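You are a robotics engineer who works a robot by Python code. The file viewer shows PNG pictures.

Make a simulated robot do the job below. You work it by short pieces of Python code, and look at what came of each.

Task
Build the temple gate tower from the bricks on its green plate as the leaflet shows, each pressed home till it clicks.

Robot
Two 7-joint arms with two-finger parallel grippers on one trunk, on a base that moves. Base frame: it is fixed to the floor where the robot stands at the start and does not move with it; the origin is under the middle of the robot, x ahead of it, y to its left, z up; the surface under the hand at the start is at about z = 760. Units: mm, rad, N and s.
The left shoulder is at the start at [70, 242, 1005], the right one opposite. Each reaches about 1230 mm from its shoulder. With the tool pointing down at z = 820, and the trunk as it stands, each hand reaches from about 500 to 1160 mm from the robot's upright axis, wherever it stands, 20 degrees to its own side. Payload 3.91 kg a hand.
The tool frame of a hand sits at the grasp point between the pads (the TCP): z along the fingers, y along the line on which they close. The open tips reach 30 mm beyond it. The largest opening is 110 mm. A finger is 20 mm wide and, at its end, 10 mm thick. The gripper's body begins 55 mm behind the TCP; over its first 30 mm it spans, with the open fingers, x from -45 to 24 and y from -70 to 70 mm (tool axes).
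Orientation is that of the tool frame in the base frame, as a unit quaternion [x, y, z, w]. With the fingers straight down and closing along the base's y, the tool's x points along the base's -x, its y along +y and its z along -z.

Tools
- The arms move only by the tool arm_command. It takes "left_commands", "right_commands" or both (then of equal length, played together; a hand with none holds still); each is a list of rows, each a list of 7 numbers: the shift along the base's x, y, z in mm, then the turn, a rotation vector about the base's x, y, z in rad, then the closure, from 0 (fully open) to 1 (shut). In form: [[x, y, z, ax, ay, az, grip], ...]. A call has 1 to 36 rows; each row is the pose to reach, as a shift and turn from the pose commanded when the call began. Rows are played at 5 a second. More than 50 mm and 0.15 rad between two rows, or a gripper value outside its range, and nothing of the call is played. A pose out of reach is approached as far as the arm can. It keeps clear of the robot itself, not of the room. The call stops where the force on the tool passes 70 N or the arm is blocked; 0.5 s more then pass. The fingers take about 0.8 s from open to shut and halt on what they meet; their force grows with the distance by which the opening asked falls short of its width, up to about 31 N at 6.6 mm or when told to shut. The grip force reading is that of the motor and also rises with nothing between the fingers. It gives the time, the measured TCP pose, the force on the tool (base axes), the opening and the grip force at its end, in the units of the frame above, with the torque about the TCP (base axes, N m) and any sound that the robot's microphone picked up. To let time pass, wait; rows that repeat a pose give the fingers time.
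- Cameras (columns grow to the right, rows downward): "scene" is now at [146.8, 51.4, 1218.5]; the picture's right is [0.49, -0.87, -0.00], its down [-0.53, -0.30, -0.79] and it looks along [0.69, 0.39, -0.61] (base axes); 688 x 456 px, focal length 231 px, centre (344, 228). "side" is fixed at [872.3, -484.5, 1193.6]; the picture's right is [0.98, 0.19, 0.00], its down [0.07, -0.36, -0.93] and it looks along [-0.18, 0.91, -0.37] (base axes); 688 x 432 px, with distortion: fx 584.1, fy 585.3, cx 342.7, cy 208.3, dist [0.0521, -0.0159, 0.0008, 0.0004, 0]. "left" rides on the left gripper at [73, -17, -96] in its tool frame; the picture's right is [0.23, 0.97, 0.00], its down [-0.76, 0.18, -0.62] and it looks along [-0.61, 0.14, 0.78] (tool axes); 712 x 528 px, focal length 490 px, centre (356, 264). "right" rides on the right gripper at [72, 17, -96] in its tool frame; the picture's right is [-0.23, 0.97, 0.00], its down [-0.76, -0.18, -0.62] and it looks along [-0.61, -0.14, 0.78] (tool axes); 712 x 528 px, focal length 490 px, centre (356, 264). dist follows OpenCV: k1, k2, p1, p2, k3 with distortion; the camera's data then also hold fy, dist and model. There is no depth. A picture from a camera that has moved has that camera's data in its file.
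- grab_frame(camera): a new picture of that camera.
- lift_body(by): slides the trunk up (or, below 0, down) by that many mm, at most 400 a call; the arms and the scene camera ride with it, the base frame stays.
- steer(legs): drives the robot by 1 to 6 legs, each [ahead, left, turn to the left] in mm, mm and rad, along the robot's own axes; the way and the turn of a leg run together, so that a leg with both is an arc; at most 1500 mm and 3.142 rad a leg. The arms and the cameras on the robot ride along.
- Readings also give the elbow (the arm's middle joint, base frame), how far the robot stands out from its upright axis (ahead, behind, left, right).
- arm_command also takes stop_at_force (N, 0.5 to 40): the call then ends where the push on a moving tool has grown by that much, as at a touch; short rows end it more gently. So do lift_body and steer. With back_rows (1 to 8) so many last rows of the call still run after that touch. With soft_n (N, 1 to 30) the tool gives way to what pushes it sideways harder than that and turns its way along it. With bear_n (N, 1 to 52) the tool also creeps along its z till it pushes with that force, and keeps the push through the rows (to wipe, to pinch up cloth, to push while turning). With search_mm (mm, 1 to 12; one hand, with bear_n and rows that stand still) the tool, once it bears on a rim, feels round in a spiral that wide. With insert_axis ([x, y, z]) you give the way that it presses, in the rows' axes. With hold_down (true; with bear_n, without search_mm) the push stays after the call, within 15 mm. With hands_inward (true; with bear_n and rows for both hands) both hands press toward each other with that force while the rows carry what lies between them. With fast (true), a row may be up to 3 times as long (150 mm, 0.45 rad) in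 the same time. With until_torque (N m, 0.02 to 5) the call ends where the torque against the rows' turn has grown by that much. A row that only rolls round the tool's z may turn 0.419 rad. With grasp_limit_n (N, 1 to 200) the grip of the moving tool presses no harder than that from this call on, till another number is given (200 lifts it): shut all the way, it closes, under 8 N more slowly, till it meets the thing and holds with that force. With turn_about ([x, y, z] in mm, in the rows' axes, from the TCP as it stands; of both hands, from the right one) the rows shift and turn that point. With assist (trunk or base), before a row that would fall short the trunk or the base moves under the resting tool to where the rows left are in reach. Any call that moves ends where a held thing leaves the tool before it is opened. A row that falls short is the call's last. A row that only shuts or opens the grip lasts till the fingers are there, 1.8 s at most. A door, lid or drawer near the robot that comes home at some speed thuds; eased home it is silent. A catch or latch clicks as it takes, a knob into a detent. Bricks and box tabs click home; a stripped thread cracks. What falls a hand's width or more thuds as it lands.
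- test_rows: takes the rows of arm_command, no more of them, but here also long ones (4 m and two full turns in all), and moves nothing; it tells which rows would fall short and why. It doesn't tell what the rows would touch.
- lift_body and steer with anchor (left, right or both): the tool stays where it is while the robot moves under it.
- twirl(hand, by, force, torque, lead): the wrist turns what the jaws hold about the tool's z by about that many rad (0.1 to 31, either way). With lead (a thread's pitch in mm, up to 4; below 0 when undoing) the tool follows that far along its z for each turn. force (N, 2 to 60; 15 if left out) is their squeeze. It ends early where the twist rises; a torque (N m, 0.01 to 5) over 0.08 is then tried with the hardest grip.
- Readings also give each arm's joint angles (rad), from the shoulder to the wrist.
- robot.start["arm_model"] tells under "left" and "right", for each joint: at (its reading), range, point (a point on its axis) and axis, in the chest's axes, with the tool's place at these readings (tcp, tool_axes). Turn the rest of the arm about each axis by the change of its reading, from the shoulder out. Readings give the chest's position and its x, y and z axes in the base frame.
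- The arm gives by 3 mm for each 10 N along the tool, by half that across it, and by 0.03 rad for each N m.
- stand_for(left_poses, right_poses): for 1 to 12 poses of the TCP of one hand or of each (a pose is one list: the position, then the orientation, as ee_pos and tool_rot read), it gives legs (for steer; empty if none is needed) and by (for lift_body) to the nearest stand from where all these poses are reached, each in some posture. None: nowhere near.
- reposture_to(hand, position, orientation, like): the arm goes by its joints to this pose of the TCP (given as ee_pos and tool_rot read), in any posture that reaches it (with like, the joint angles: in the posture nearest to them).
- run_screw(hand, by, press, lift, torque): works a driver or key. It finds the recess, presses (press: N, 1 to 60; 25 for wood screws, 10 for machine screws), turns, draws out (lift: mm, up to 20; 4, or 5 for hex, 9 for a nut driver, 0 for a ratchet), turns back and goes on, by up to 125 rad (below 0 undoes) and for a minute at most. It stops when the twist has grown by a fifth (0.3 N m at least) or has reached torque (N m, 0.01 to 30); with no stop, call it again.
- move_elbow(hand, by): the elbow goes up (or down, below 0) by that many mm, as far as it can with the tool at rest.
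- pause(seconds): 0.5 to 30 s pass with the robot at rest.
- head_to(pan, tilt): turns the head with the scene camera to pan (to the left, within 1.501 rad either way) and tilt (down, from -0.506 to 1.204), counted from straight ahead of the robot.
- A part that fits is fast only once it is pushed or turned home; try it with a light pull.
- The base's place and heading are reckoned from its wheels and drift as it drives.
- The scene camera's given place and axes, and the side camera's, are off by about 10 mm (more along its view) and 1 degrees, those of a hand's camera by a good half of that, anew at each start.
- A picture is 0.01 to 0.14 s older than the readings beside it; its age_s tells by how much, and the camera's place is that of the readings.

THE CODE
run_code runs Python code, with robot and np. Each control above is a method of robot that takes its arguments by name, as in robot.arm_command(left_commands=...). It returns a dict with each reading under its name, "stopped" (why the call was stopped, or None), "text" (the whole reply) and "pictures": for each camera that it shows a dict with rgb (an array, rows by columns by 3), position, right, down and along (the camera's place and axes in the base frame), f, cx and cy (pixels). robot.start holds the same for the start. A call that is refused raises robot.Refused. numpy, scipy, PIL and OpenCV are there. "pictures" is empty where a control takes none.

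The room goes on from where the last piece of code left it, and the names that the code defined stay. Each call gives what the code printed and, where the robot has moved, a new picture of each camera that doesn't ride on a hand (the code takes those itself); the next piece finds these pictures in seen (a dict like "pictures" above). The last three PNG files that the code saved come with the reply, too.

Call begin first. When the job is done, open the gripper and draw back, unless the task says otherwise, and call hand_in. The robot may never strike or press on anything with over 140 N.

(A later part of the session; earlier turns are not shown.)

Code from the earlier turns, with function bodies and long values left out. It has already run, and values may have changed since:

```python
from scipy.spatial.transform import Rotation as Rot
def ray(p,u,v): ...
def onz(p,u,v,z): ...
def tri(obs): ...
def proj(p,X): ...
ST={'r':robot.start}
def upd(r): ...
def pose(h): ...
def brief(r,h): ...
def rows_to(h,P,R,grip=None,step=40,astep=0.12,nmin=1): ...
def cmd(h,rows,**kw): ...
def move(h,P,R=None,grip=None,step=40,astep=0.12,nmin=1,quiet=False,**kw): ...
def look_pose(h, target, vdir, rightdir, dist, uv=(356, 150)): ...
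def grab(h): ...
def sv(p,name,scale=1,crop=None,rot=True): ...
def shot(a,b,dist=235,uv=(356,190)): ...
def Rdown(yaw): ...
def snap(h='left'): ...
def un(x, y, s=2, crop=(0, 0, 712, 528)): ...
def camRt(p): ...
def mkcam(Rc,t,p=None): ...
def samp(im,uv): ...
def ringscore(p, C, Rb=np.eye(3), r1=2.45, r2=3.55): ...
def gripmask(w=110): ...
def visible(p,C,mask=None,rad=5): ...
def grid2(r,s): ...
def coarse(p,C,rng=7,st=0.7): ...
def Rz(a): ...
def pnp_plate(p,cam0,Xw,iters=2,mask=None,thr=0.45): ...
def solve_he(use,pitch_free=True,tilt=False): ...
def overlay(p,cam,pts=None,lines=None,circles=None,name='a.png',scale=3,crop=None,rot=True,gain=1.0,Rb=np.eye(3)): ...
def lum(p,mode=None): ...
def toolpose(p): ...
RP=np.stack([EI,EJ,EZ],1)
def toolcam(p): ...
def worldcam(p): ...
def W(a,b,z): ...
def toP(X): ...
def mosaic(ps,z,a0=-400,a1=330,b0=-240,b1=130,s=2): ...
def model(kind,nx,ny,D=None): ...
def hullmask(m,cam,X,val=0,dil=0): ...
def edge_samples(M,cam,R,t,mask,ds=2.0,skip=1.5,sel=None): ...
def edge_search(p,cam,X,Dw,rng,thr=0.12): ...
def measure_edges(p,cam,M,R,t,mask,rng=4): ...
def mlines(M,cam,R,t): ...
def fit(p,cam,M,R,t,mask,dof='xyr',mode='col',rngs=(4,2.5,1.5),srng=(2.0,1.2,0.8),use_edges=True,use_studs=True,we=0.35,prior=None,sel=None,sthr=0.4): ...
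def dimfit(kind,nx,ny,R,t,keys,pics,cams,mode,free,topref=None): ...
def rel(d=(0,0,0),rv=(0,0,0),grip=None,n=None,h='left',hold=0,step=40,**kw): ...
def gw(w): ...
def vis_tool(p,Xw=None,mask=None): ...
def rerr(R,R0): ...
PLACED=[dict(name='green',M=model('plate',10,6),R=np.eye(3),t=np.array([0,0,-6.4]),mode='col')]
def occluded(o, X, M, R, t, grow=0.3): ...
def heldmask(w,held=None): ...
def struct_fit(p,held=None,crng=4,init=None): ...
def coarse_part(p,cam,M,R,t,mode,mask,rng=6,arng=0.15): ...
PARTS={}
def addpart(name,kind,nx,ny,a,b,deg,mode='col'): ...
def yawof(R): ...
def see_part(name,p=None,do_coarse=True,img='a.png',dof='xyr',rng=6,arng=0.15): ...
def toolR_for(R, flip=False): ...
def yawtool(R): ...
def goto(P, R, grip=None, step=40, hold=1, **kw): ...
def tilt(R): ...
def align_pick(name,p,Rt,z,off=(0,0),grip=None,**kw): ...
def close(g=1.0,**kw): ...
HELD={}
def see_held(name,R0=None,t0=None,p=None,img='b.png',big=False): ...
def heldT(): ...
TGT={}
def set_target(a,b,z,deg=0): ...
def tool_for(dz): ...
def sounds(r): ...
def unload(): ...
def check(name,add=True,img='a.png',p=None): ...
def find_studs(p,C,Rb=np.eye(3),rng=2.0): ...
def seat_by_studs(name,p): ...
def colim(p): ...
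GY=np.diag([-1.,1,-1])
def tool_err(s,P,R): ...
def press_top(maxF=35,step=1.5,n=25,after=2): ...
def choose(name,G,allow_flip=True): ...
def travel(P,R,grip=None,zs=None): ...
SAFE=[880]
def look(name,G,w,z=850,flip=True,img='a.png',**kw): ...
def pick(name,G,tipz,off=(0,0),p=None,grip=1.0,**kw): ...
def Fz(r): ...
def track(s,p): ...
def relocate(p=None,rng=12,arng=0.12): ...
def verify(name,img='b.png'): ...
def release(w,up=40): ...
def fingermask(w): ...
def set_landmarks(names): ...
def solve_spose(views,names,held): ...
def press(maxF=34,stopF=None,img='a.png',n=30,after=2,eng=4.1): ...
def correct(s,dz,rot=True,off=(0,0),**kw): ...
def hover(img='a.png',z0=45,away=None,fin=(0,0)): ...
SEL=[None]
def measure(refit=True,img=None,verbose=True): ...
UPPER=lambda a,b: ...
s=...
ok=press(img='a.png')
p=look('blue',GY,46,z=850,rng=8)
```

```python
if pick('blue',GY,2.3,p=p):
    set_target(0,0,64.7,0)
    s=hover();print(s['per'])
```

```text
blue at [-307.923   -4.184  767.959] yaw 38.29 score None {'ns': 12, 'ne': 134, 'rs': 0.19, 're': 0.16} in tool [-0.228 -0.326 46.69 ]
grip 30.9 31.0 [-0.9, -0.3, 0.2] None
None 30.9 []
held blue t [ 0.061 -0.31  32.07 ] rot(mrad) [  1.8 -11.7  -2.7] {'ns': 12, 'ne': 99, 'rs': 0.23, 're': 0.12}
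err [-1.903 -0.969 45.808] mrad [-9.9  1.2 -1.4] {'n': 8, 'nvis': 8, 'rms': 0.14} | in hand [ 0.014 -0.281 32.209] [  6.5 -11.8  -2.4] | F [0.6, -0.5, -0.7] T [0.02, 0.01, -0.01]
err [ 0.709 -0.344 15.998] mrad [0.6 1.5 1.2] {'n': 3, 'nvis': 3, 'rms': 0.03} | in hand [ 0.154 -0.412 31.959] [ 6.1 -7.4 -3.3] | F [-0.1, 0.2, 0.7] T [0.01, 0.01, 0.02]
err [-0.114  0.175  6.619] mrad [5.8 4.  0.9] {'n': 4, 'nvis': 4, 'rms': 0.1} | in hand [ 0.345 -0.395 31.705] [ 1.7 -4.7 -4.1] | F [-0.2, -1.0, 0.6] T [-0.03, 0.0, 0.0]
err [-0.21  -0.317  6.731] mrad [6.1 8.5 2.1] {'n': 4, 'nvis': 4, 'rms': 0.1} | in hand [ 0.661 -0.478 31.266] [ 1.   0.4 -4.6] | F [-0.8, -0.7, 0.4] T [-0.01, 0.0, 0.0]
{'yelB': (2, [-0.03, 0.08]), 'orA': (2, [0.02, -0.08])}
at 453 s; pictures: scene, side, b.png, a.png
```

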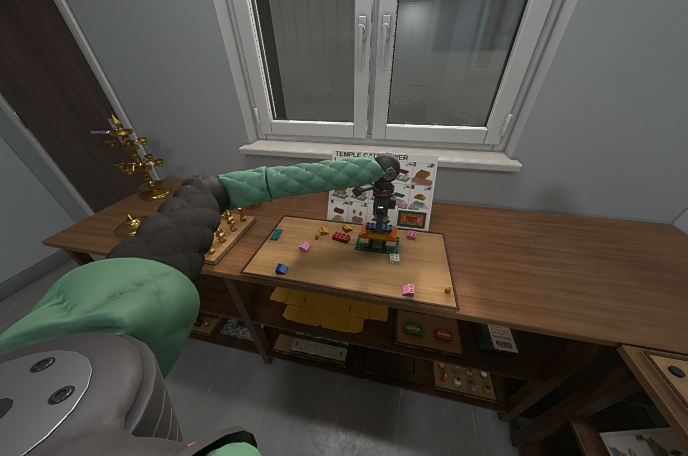

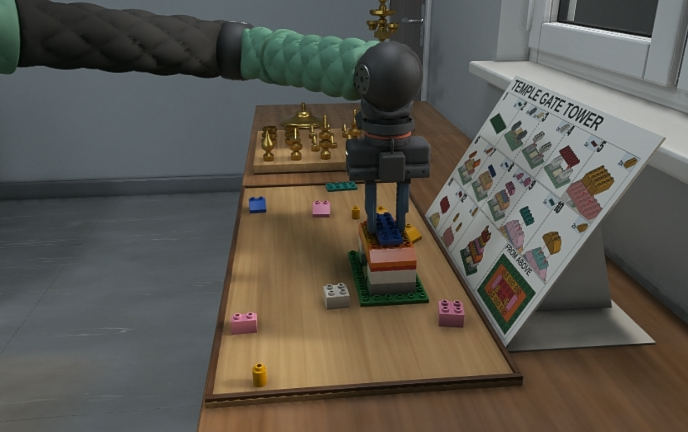

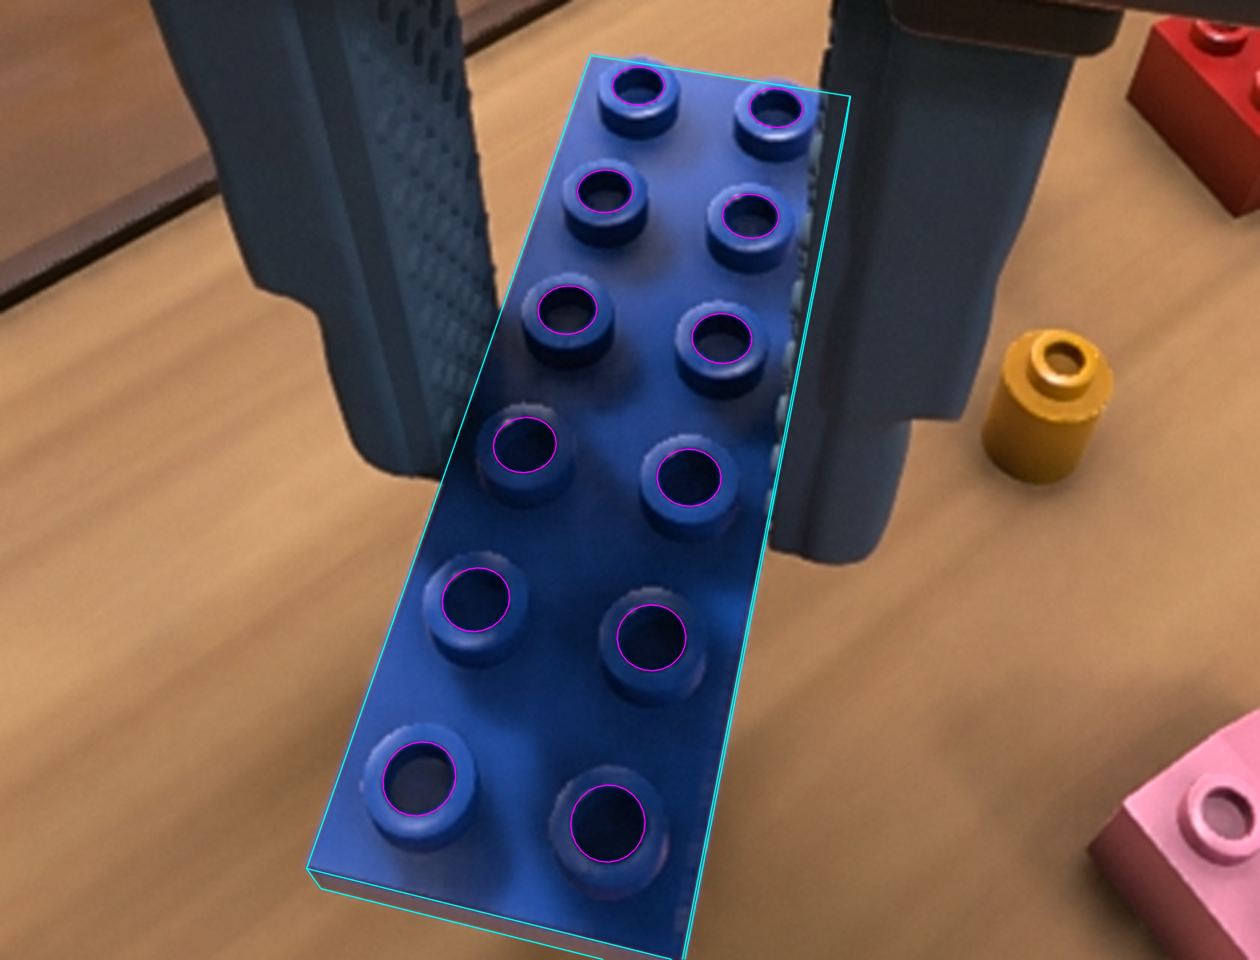

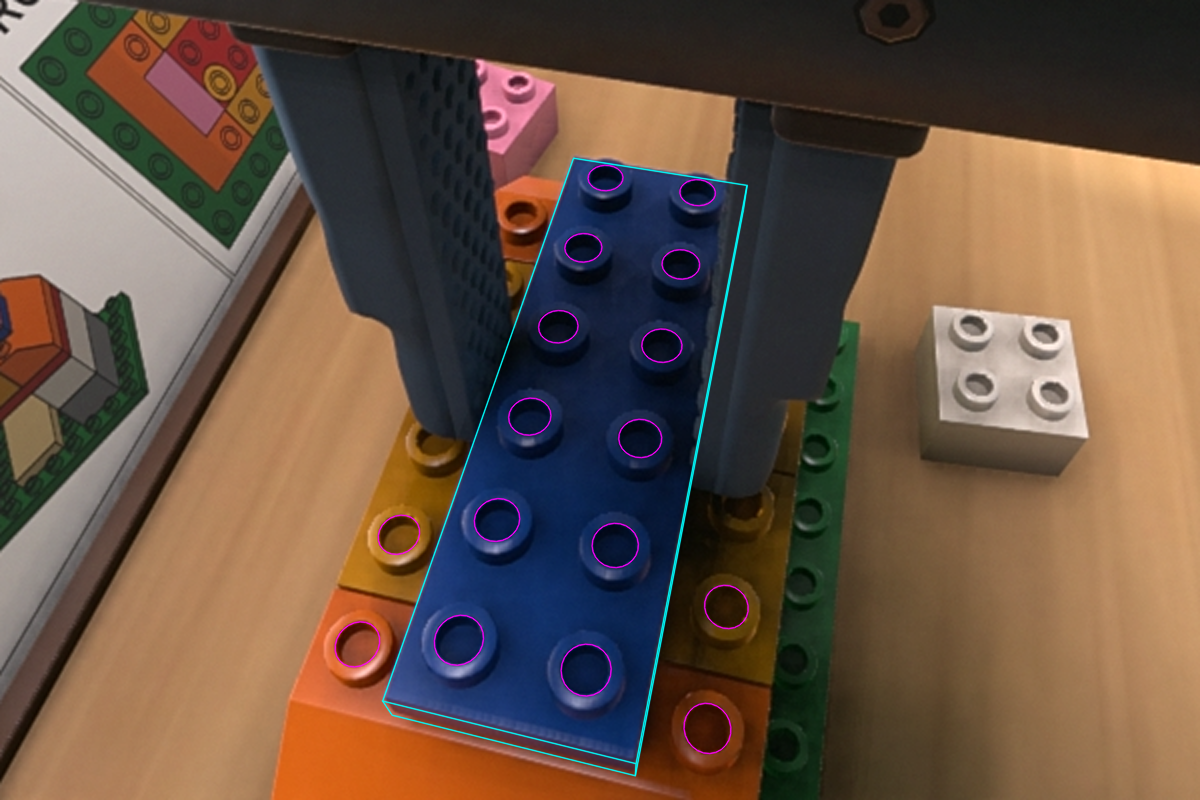

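```python
EDG=[True]
def measure(refit=True,img=None,verbose=True):
    p=snap()
    if refit:
        q=PARTS[HELD['name']]
        R,t,info=fit(p,toolcam(p),q['M'],HELD['R'],HELD['t'],fingermask(p['w']+3),'all',q['mode'],prior=[2,2,2,.03,.03,.03] if SEL[0] is None else [1,1,1,.004,.004,.004],sel=SEL[0],use_edges=EDG[0]);HELD.update(R=R,t=t)
    s=struct_fit(p,heldT());s['p']=p
    s['Rp']=s['R']@HELD['R'];s['tp']=s['P']+s['R']@HELD['t']
    s['e']=s['tp']-TGT['t'];s['er']=Rot.from_matrix(s['Rp']@TGT['R'].T).as_rotvec()
    if verbose: print('err',s['e'],'mrad',(s['er']*1000).round(1),s['info'],'| in hand',HELD['t'],tilt(HELD['R']@np.round(HELD['R']).T),'| F',ST['r']['left_force'],'T',ST['r']['left_torque'])
    if img:
        M=HELD['M']
        overlay(p,s['cam'],lines=mlines(M,s['cam'],s['Rp'],s['tp']),circles=np.r_[s['X'],M['studs']@s['Rp'].T+s['tp']],name=img,scale=2,crop=(60,0,660,400),gain=1.3)
    return s
EDG[0]=False
s=measure();s=measure()
for i in range(3):
    correct(s,5.8,rot=(0.5,0.7,0.7));s=measure(img='a.png')
    if np.linalg.norm(s['e'][:2])<0.45: break
ok=press(stopF=11)
```

```text
err [ 0.006 -0.251  6.362] mrad [3.3 2.4 1. ] {'n': 4, 'nvis': 4, 'rms': 0.12} | in hand [ 0.453 -0.426 31.606] [ 3.7 -5.7 -3.4] | F [-0.8, -0.7, 0.4] T [-0.01, 0.0, 0.0]
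err [ 0.046 -0.246  6.286] mrad [2.4 2.  1. ] {'n': 4, 'nvis': 4, 'rms': 0.12} | in hand [ 0.422 -0.43  31.654] [ 4.7 -6.2 -3.3] | F [-0.8, -0.7, 0.4] T [-0.01, 0.0, 0.0]
err [-0.04   0.364  5.834] mrad [-6.5  1.1  1.6] {'n': 4, 'nvis': 4, 'rms': 0.07} | in hand [ 0.4   -0.407 31.664] [ 3.9 -6.3 -3.3] | F [0.7, -0.1, -0.4] T [0.01, -0.02, 0.02]
0 [] e [ 0.15 -0.27  4.68] [-6.  2.  1.] F [-0.25, -0.31, -0.08] hand z 31.6 4
1 [] e [0.1  0.32 4.44] [-5.  1.  2.] F [0.58, 0.05, 0.12] hand z 31.6 5
2 [] e [ 0.06 -0.04  3.21] [-5.  1. -1.] F [0.23, -0.24, 0.92] hand z 31.7 4
3 [] e [ 0.08 -0.02  3.17] [-7.  1. -1.] F [-1.71, -0.11, 3.04] hand z 31.7 4
4 [] e [ 0.01 -0.05  3.17] [-4.  3. -0.] F [0.25, 1.08, 5.73] hand z 31.6 4
5 [] e [ 0.01 -0.07  3.1 ] [-4.  3. -1.] F [0.65, 1.48, 7.41] hand z 31.6 4
6 [] e [-0.01 -0.07  3.02] [-4.  3. -1.] F [0.49, 1.33, 9.48] hand z 31.6 4
7 [] e [-0.05 -0.12  3.04] [-3.  4. -1.] F [-0.74, 1.69, 13.32] hand z 31.6 4
at 459 s; pictures: scene, side, a.png
```

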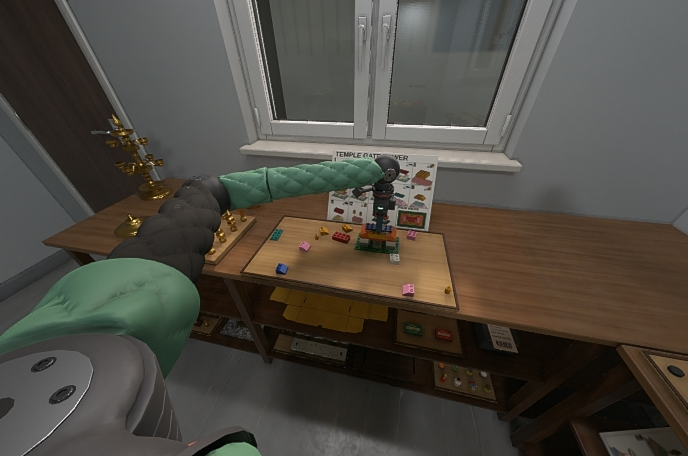

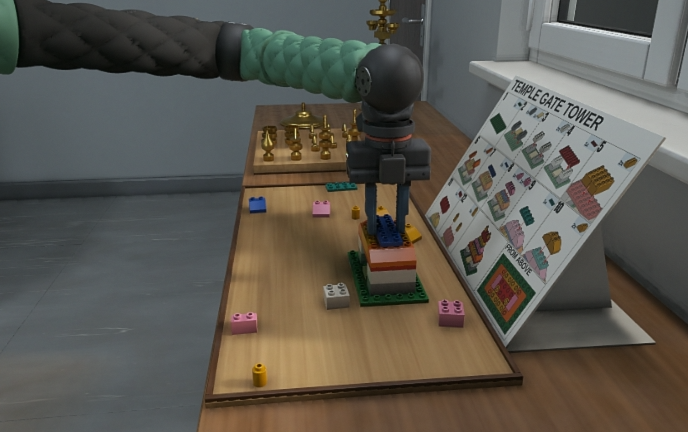

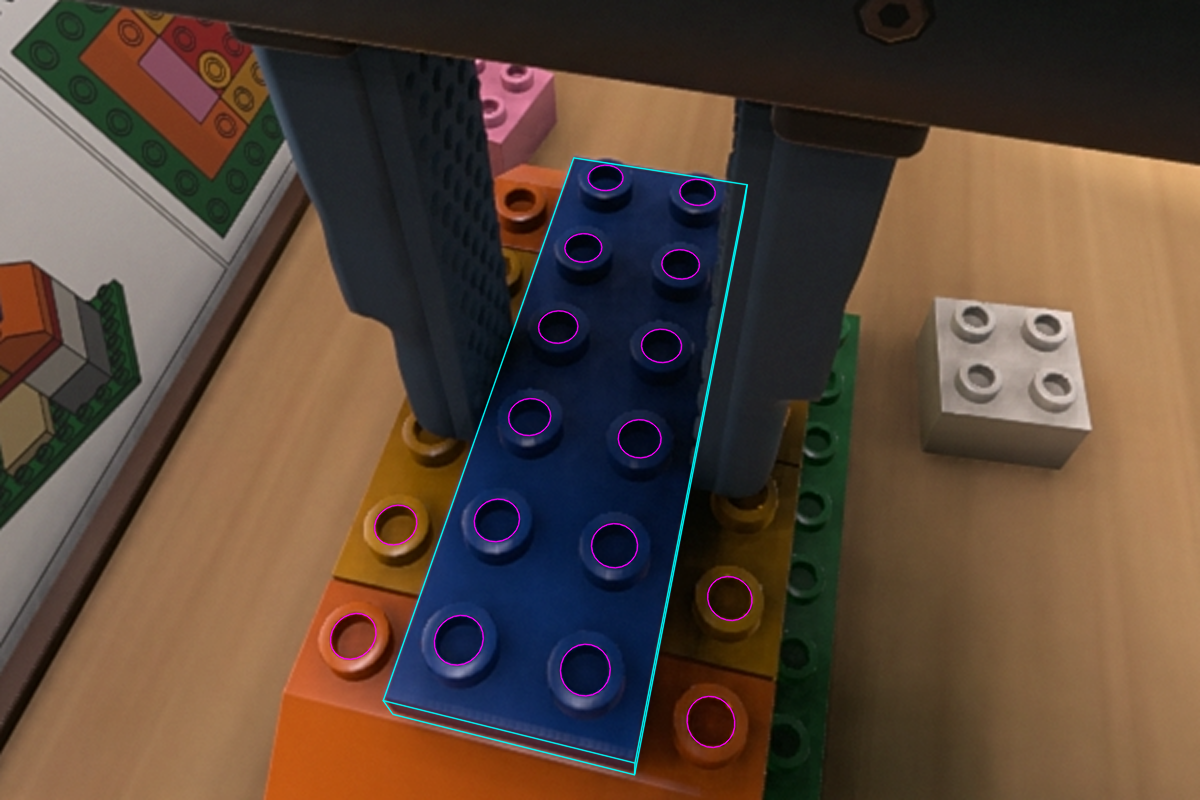

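```python
def top_press(name,maxF,G=GY,w=6):
    q=PARTS[name];ent=dict(name=name,M=q['M'],R=TGT['R'].copy(),t=TGT['t']+[0,0,3.2],mode=q['mode'])
    PLACED[:]=[e for e in PLACED if e['name']!=name]+[ent]
    p=relocate(rng=6,arng=0.06);s=seat_by_studs(name,p);track(s,p)
    ztop=TGT['t'][2]+3.2+q['M']['h']+4.5
    d,rv=tool_err(s,[TGT['t'][0],TGT['t'][1],ztop+30+2.5],TGT['R']@G)
    rel(grip=gw(w),hold=2);rel(d,rv,hold=2,step=10)
    return press_top(maxF=maxF,step=1.8,n=28,after=1)
release(42,up=24)
ok=top_press('blue',48)
if ok:
    unload();rel((0,0,40),step=14,hold=1);rel(grip=gw(76),hold=2);verify('blue')
```

```text
unloaded [0.7, 1.7, 2.9] []
released []
relocate 0.71 0.0 [-1.25  -0.662  0.   ]
blue height over seat by studs -0.19 +- 0.06 12 {'n': 21, 'nvis': 21, 'rms': 0.15}
0 [] [-0.11, -0.09, -0.3] [0.02, -0.02, -0.02] 883.4
1 [] [-0.04, -0.49, 2.05] [-0.03, 0.03, 0.02] 881.6
2 [] [-0.41, 0.45, 6.41] [0.0, 0.02, -0.04] 881.6
3 [] [-3.03, 0.1, 9.51] [-0.03, 0.09, 0.04] 881.6
4 [] [-0.15, 1.82, 14.18] [0.03, 0.04, -0.01] 881.5
5 [] [-0.73, 2.06, 18.34] [0.08, 0.04, -0.01] 881.4
6 [] [-4.13, 1.1, 20.69] [0.04, 0.15, -0.02] 881.3
7 [] [-4.76, 1.03, 25.46] [0.02, 0.2, -0.03] 881.2
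8 [] [-5.39, 1.19, 29.07] [0.05, 0.21, -0.02] 881.1
9 ['heard: click'] [-3.73, 1.89, 28.43] [0.05, 0.1, 0.01] 879.3
10 [] [-3.12, 2.05, 31.56] [0.03, 0.17, -0.01] 879.3
unloaded [0.4, 0.2, 1.9] []
relocate 0.65 0.0 [-0.662  1.25   0.   ]
seat blue [-0.141 -0.128  0.259] [-5.1  3.4 -0.4] {'ns': 12, 'ne': 101, 'rs': 0.11, 're': 0.08} {'n': 29, 'nvis': 29, 'rms': 0.12} {'green': (6, [0.03, -0.0]), 'yelA': (4, [-0.08, -0.07]), 'yelB': (4, [-0.08, -0.15]), 'orA': (1, [-0.04, 0.04]), 'orB': (2, [0.02, 0.02]), 'blue': (12, [0.04, 0.05])}
plate now at [ -3.596   1.738 773.45 ] yaw 0.18
blue height over seat by studs -0.13 +- 0.05 12 {'n': 29, 'nvis': 29, 'rms': 0.12}
at 478 s; pictures: scene, side, b.png
```

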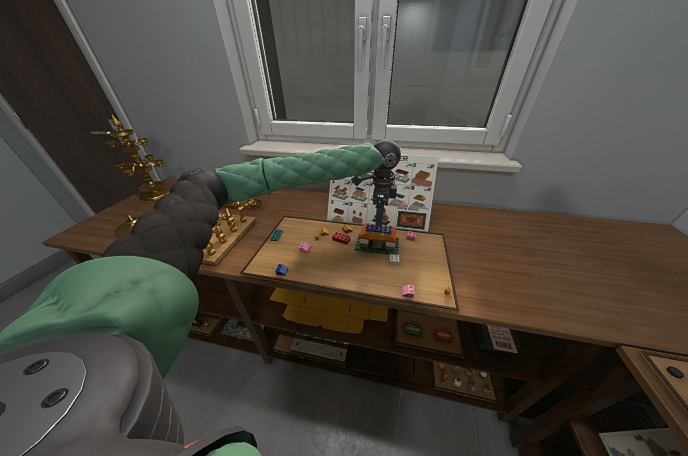

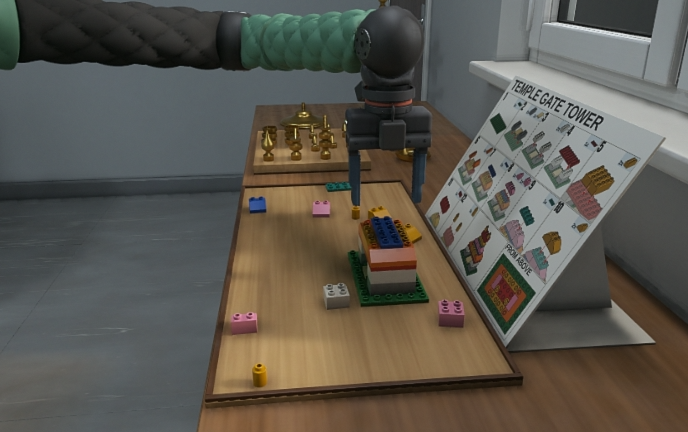

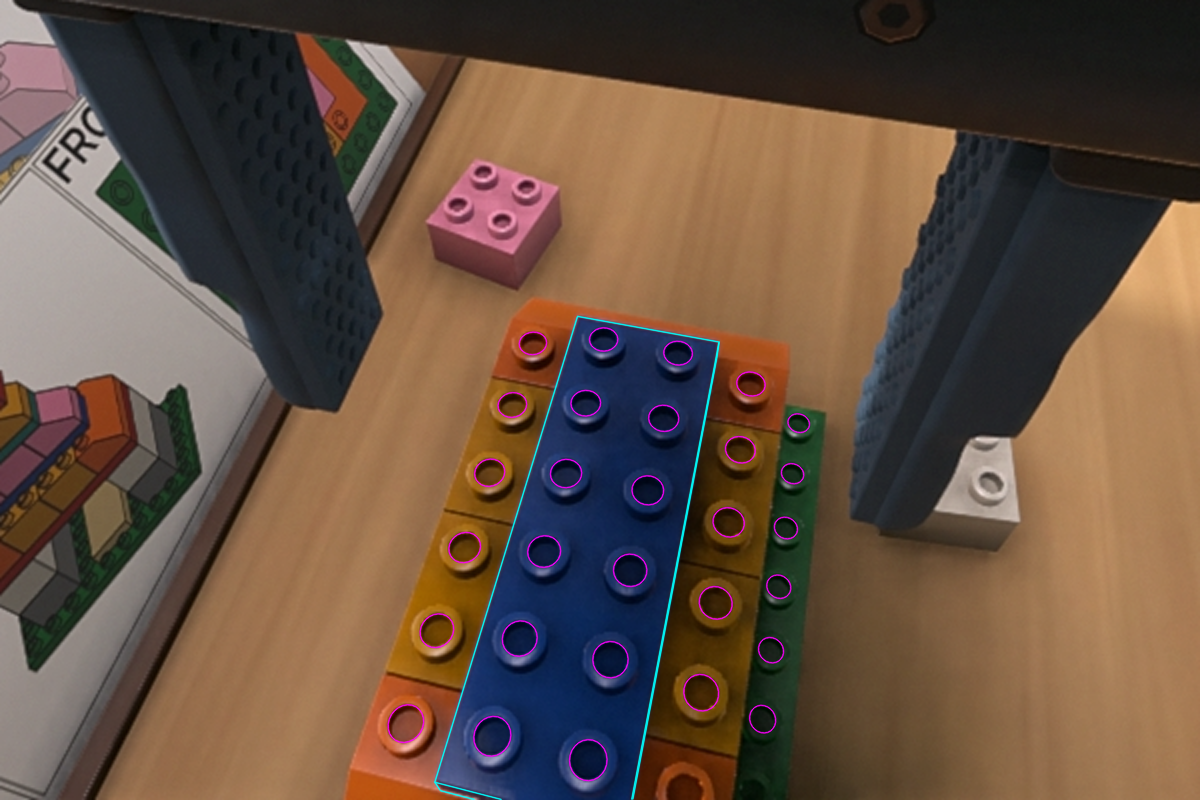

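```python
EDG[0]=True;SAFE[0]=940
[e for e in PLACED if e['name']=='blue'][0]['t'][2]=64.6
p=look('pinkA',GY,46,z=850,flip=False,img='c.png')
if pick('pinkA',GY,4.0,off=(-0.5,0),p=p):
    set_target(32,0,71.1,0)
    s=hover();print(s['per'])
```

```text
pinkA yaw from RA -0.11
pinkA at [-261.44   -75.905  767.55 ] yaw -6.43 score 0.82 {'ns': 2, 'ne': 105, 'rs': 0.41, 're': 0.28} in tool [-1.048  0.1   83.871]
pinkA at [-261.868  -76.324  768.288] yaw -6.44 score None {'ns': 2, 'ne': 108, 'rs': 0.62, 're': 0.34} in tool [ 0.946  0.76  58.588]
grip 30.6 30.1 [0.9, 0.0, -0.6] None
None 30.6 []
held pinkA t [-1.616 -0.097 36.019] rot(mrad) [ -4.7 -12.4   6.3] {'ns': 1, 'ne': 81, 'rs': 0.14, 're': 0.1}
err [ 0.421  0.711 45.791] mrad [-12.6   2.1  -8.3] {'n': 12, 'nvis': 12, 'rms': 0.09} | in hand [-1.148 -0.528 35.355] [ 5.1 -9.1  8.9] | F [0.7, 0.2, -0.4] T [0.04, -0.01, 0.01]
err [-1.031  0.451 14.94 ] mrad [-4.1  2.2  8.6] {'n': 9, 'nvis': 9, 'rms': 0.13} | in hand [-0.908 -0.355 35.118] [ 4.5 -3.8 -0.3] | F [-0.5, -1.2, -0.4] T [-0.02, 0.03, -0.02]
err [0.89  0.235 7.474] mrad [-2.2  3.1  9.6] {'n': 9, 'nvis': 9, 'rms': 0.13} | in hand [-0.917 -0.331 35.128] [ 3.5 -3.9 -1.9] | F [0.7, 0.4, 0.6] T [0.01, -0.02, -0.02]
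err [-0.069 -0.525  5.372] mrad [-8.9  3.5 -0.5] {'n': 8, 'nvis': 8, 'rms': 0.13} | in hand [-0.997 -0.459 35.287] [10.3 -4.   0.8] | F [-0.4, -0.5, -0.8] T [0.02, 0.02, 0.01]
err [0.088 0.151 5.991] mrad [-2.   3.5  2.6] {'n': 8, 'nvis': 8, 'rms': 0.11} | in hand [-0.924 -0.296 35.143] [ 3.8 -3.8 -3.4] | F [-0.4, -0.2, -0.6] T [0.0, 0.02, 0.01]
{'yelA': (2, [0.05, -0.04]), 'yelB': (2, [0.05, -0.13]), 'blue': (4, [-0.05, 0.11])}
at 497 s; pictures: scene, side, c.png, b.png, a.png
```

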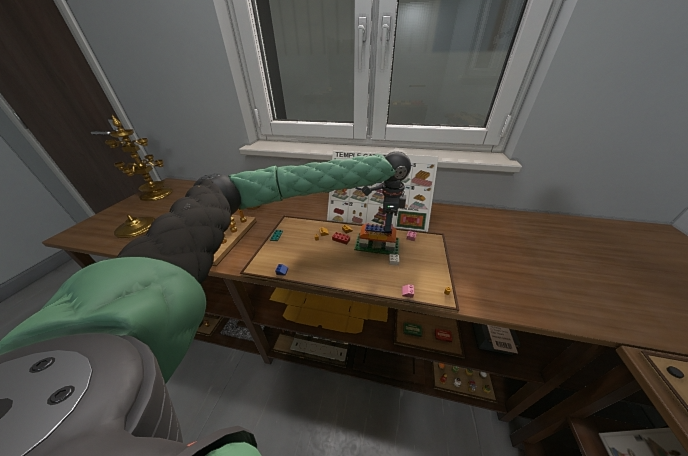

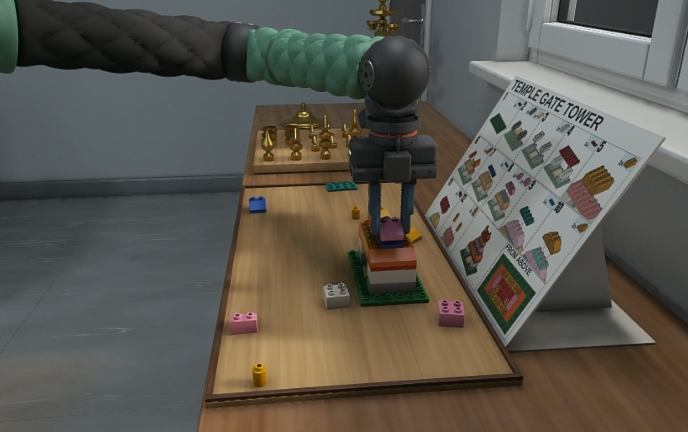

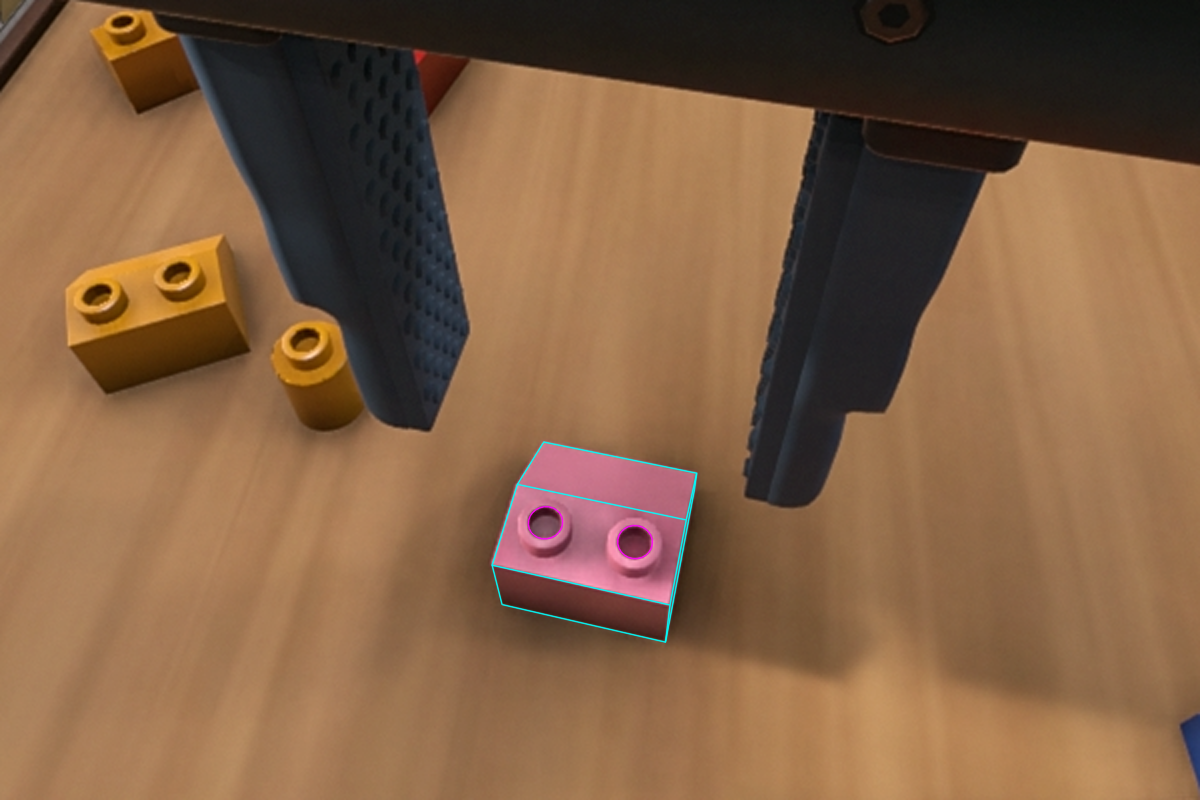

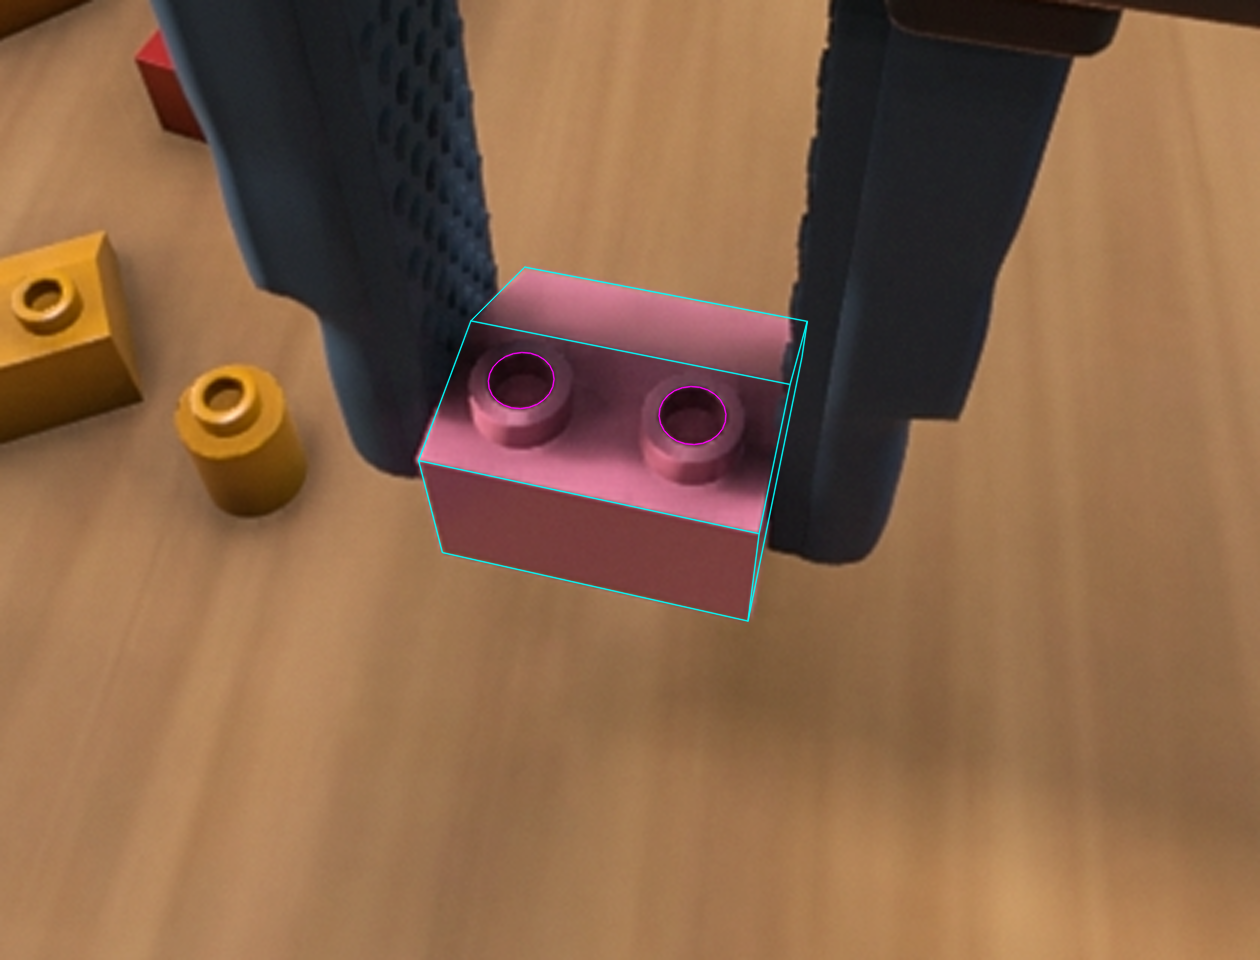

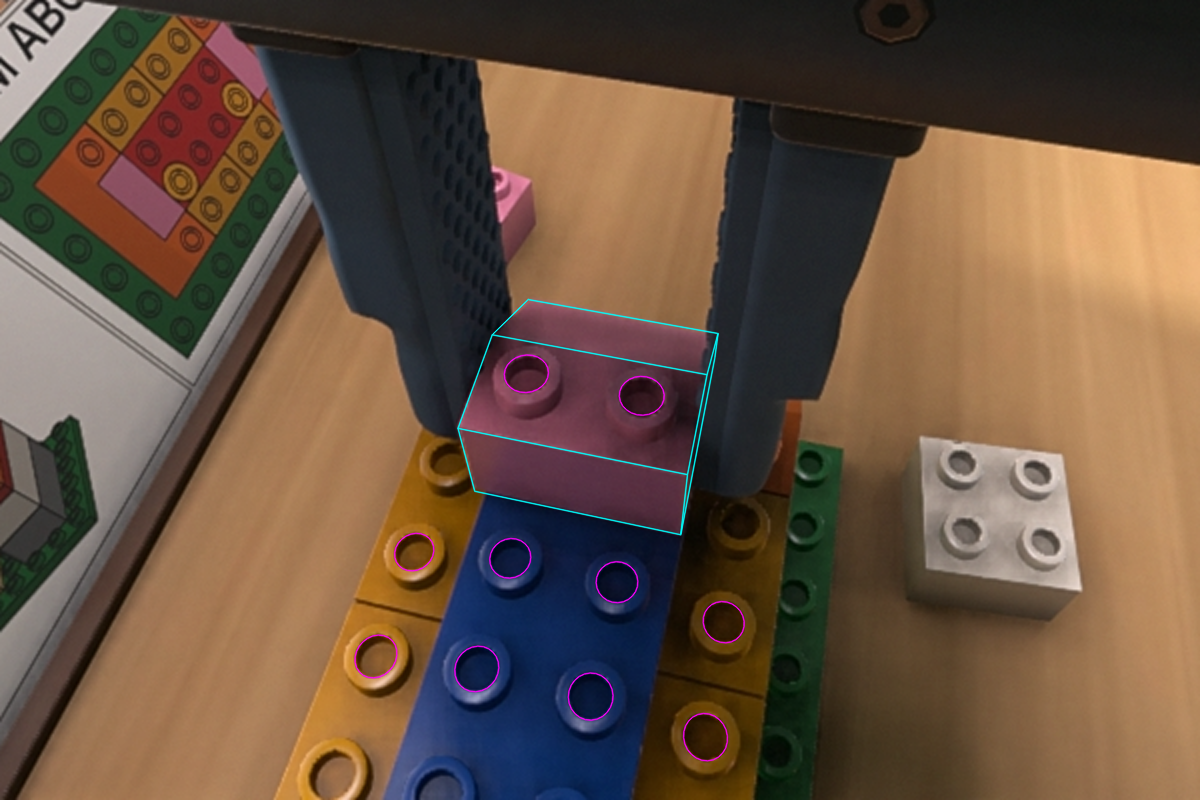

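```python
ok=press(img=None)
if ok:
    release(46);verify('pinkA')
    q=PARTS['pink22'];q['R']=RP@Rz(np.radians(77.7))
    p=look('pink22',GY,46,z=865,flip=False)
```

```text
0 [] e [ 0.41 -0.33  4.77] [-4.  4.  4.] F [-0.02, -0.15, -0.4] hand z 35.2 8
1 [] e [ 0.11 -0.15  3.74] [-10.   3.   4.] F [-0.08, -0.29, 0.37] hand z 35.2 8
2 [] e [ 0.14 -0.14  3.71] [-10.   3.   4.] F [0.01, -0.11, 0.84] hand z 35.2 8
3 [] e [ 0.18 -0.23  3.41] [-9.  3.  3.] F [0.9, 0.87, 2.53] hand z 35.2 8
4 [] e [ 0.15 -0.17  3.24] [-11.   3.   3.] F [-1.12, 0.75, 4.68] hand z 35.2 8
5 [] e [ 0.12 -0.21  3.05] [-8.  6.  6.] F [0.22, 2.0, 7.26] hand z 35.2 8
6 [] e [ 0.1  -0.22  2.75] [-12.   4.   4.] F [-1.89, 0.67, 10.88] hand z 35.1 8
7 ['heard: click'] e [ 0.14 -0.2   0.19] [-11.   1.   2.] F [-2.41, 0.97, 8.72] hand z 35.1 8
8 [] e [ 0.14 -0.15  0.17] [-10.   4.   7.] F [-2.36, 1.28, 13.56] hand z 35.2 8
9 [] e [ 0.14 -0.2   0.2 ] [-12.   2.   3.] F [-3.4, 1.51, 17.29] hand z 35.1 8
unloaded [0.2, 0.6, 1.7] []
released []
relocate 0.65 0.0 [-0.294 -0.956  0.   ]
seat pinkA [-0.371 -0.3    1.454] [ 4.8 -5.4  2.5] {'ns': 2, 'ne': 106, 'rs': 0.58, 're': 0.31} {'n': 13, 'nvis': 13, 'rms': 0.08} {'green': (3, [-0.0, -0.01]), 'yelA': (3, [-0.0, -0.02]), 'yelB': (1, [-0.0, 0.03]), 'blue': (4, [-0.0, 0.04]), 'pinkA': (2, [0.01, -0.02])}
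plate now at [ -4.009   1.189 774.041] yaw 0.01
pinkA height over seat by studs 0.03 +- 0.1 2 {'n': 13, 'nvis': 13, 'rms': 0.08}
pink22 yaw from RA 1.36
pink22 at [122.596  67.102 767.55 ] yaw 77.85 score 0.73 {'ns': 4, 'ne': 88, 'rs': 0.26, 're': 0.4} in tool [-2.097  0.417 97.572]
at 515 s; pictures: scene, side, b.png, a.png
```

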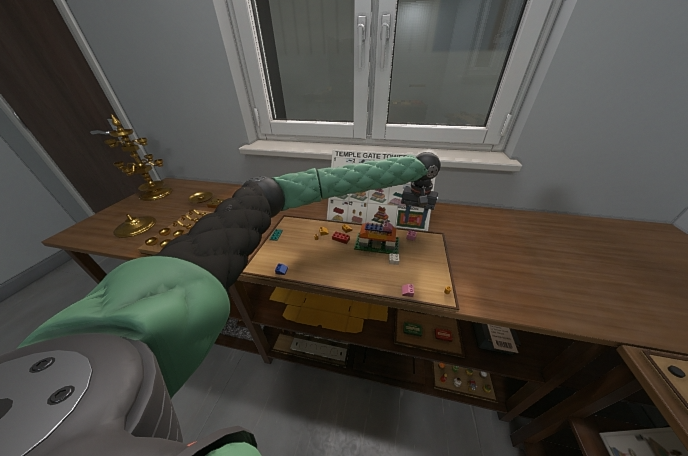

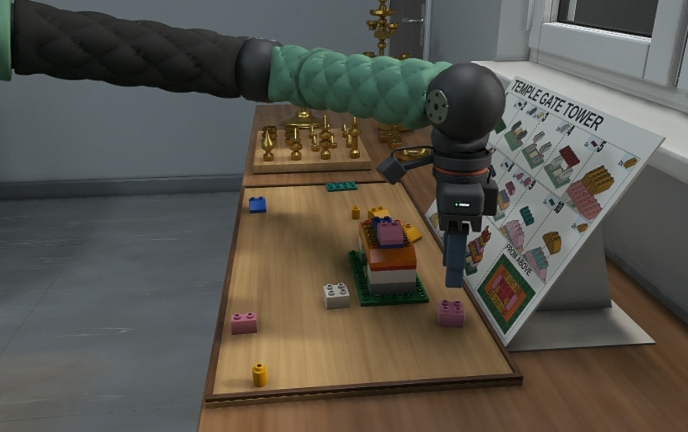

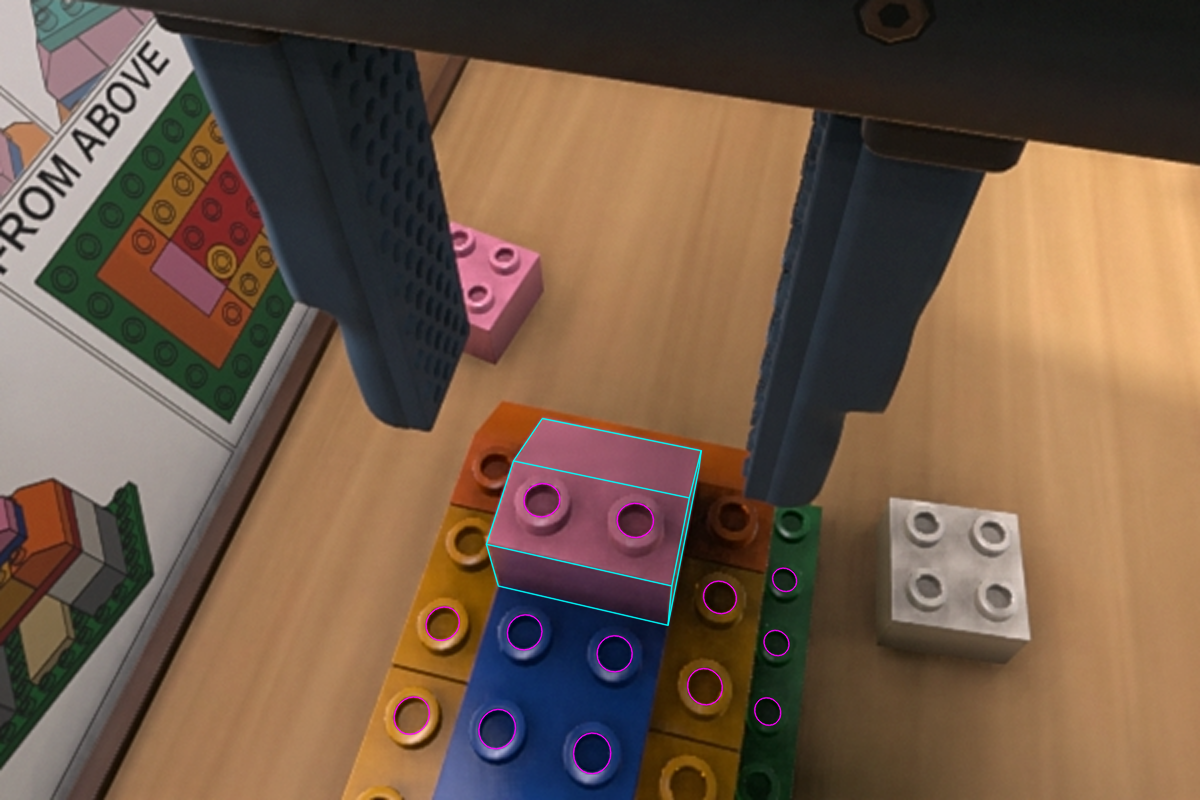

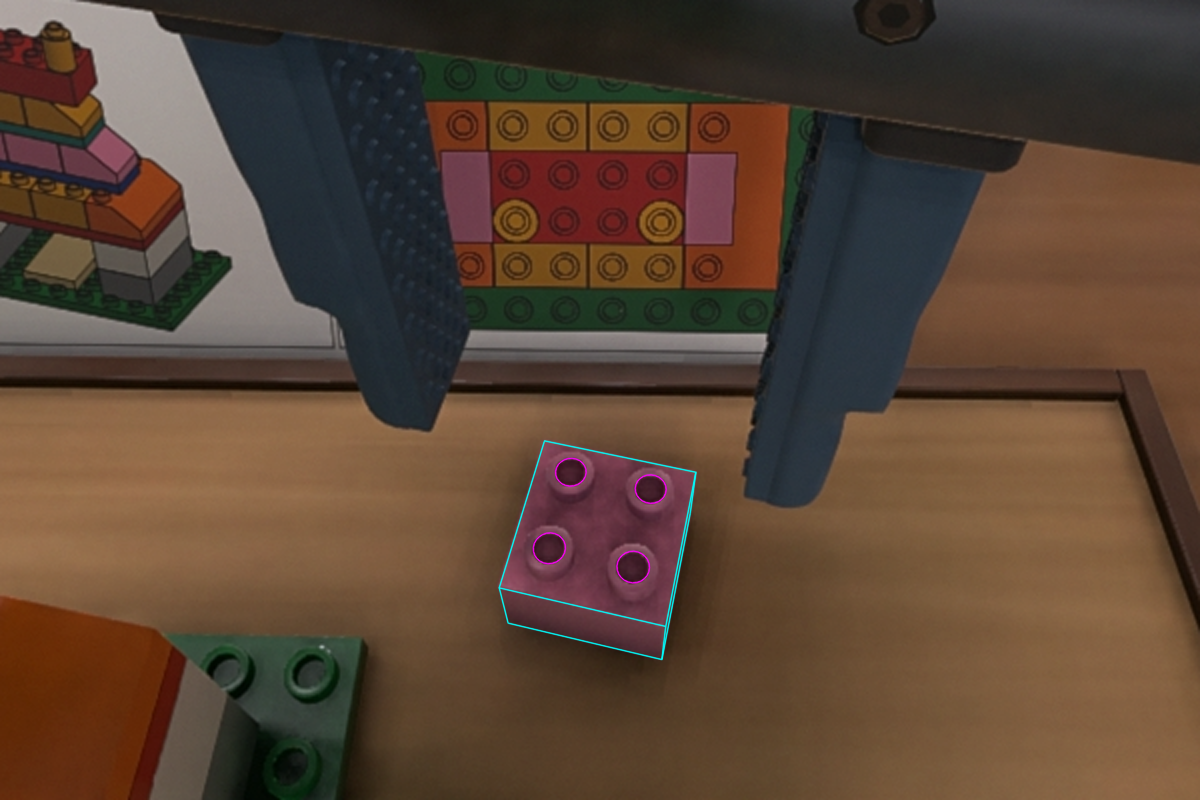

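```python
if pick('pink22',GY,5.0,p=p):
    set_target(0,0,71.1,0)
    s=hover(away=(-2,0));print(s['per'])
```

```text
pink22 at [122.292  66.269 768.094] yaw 77.81 score None {'ns': 4, 'ne': 85, 'rs': 0.52, 're': 0.33} in tool [ 0.317 -0.696 59.721]
grip 31.0 30.9 [-0.1, 0.8, 0.6] None
None 31.0 []
held pink22 t [-0.636 -0.326 35.014] rot(mrad) [ 4.6 -0.7 -5. ] {'ns': 4, 'ne': 65, 'rs': 0.38, 're': 0.26}
err [ 0.429  0.227 46.088] mrad [-4.5 -8.7  2.9] {'n': 16, 'nvis': 16, 'rms': 0.12} | in hand [-0.4   -0.61  34.598] [15.9 -6.9 -3.5] | F [-0.5, -0.3, -0.4] T [0.0, -0.02, -0.03]
err [-2.193  0.011 27.317] mrad [ 6.9 -9.   7. ] {'n': 15, 'nvis': 15, 'rms': 0.15} | in hand [-0.272 -0.339 34.366] [ 4.1 -7.3 -7.2] | F [-0.7, -0.6, 0.0] T [0.02, -0.01, 0.0]
err [-1.563 -0.29  14.999] mrad [ 2.2  4.3 -2.7] {'n': 9, 'nvis': 9, 'rms': 0.13} | in hand [-0.341 -0.347 34.546] [ 5.  -5.8 -6.9] | F [-0.3, 0.2, -0.6] T [-0.01, 0.04, 0.03]
err [-1.848 -0.126  7.809] mrad [ 0.1 -1.1 -6.2] {'n': 10, 'nvis': 10, 'rms': 0.14} | in hand [-0.281 -0.463 34.326] [ 6.7 -9.9 -3.3] | F [0.2, 0.1, -0.2] T [0.03, -0.01, 0.0]
err [ 0.008 -0.279  5.677] mrad [ 2.2 -1.7 -4.4] {'n': 10, 'nvis': 10, 'rms': 0.1} | in hand [-0.303 -0.419 34.35 ] [  6.3 -10.5  -4.7] | F [-0.6, 0.1, 0.1] T [-0.02, 0.01, -0.02]
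{'yelB': (2, [0.12, -0.13]), 'orA': (2, [-0.04, -0.04]), 'blue': (4, [0.01, 0.04]), 'pinkA': (2, [-0.08, 0.09])}
at 529 s; pictures: scene, side, b.png, a.png
```

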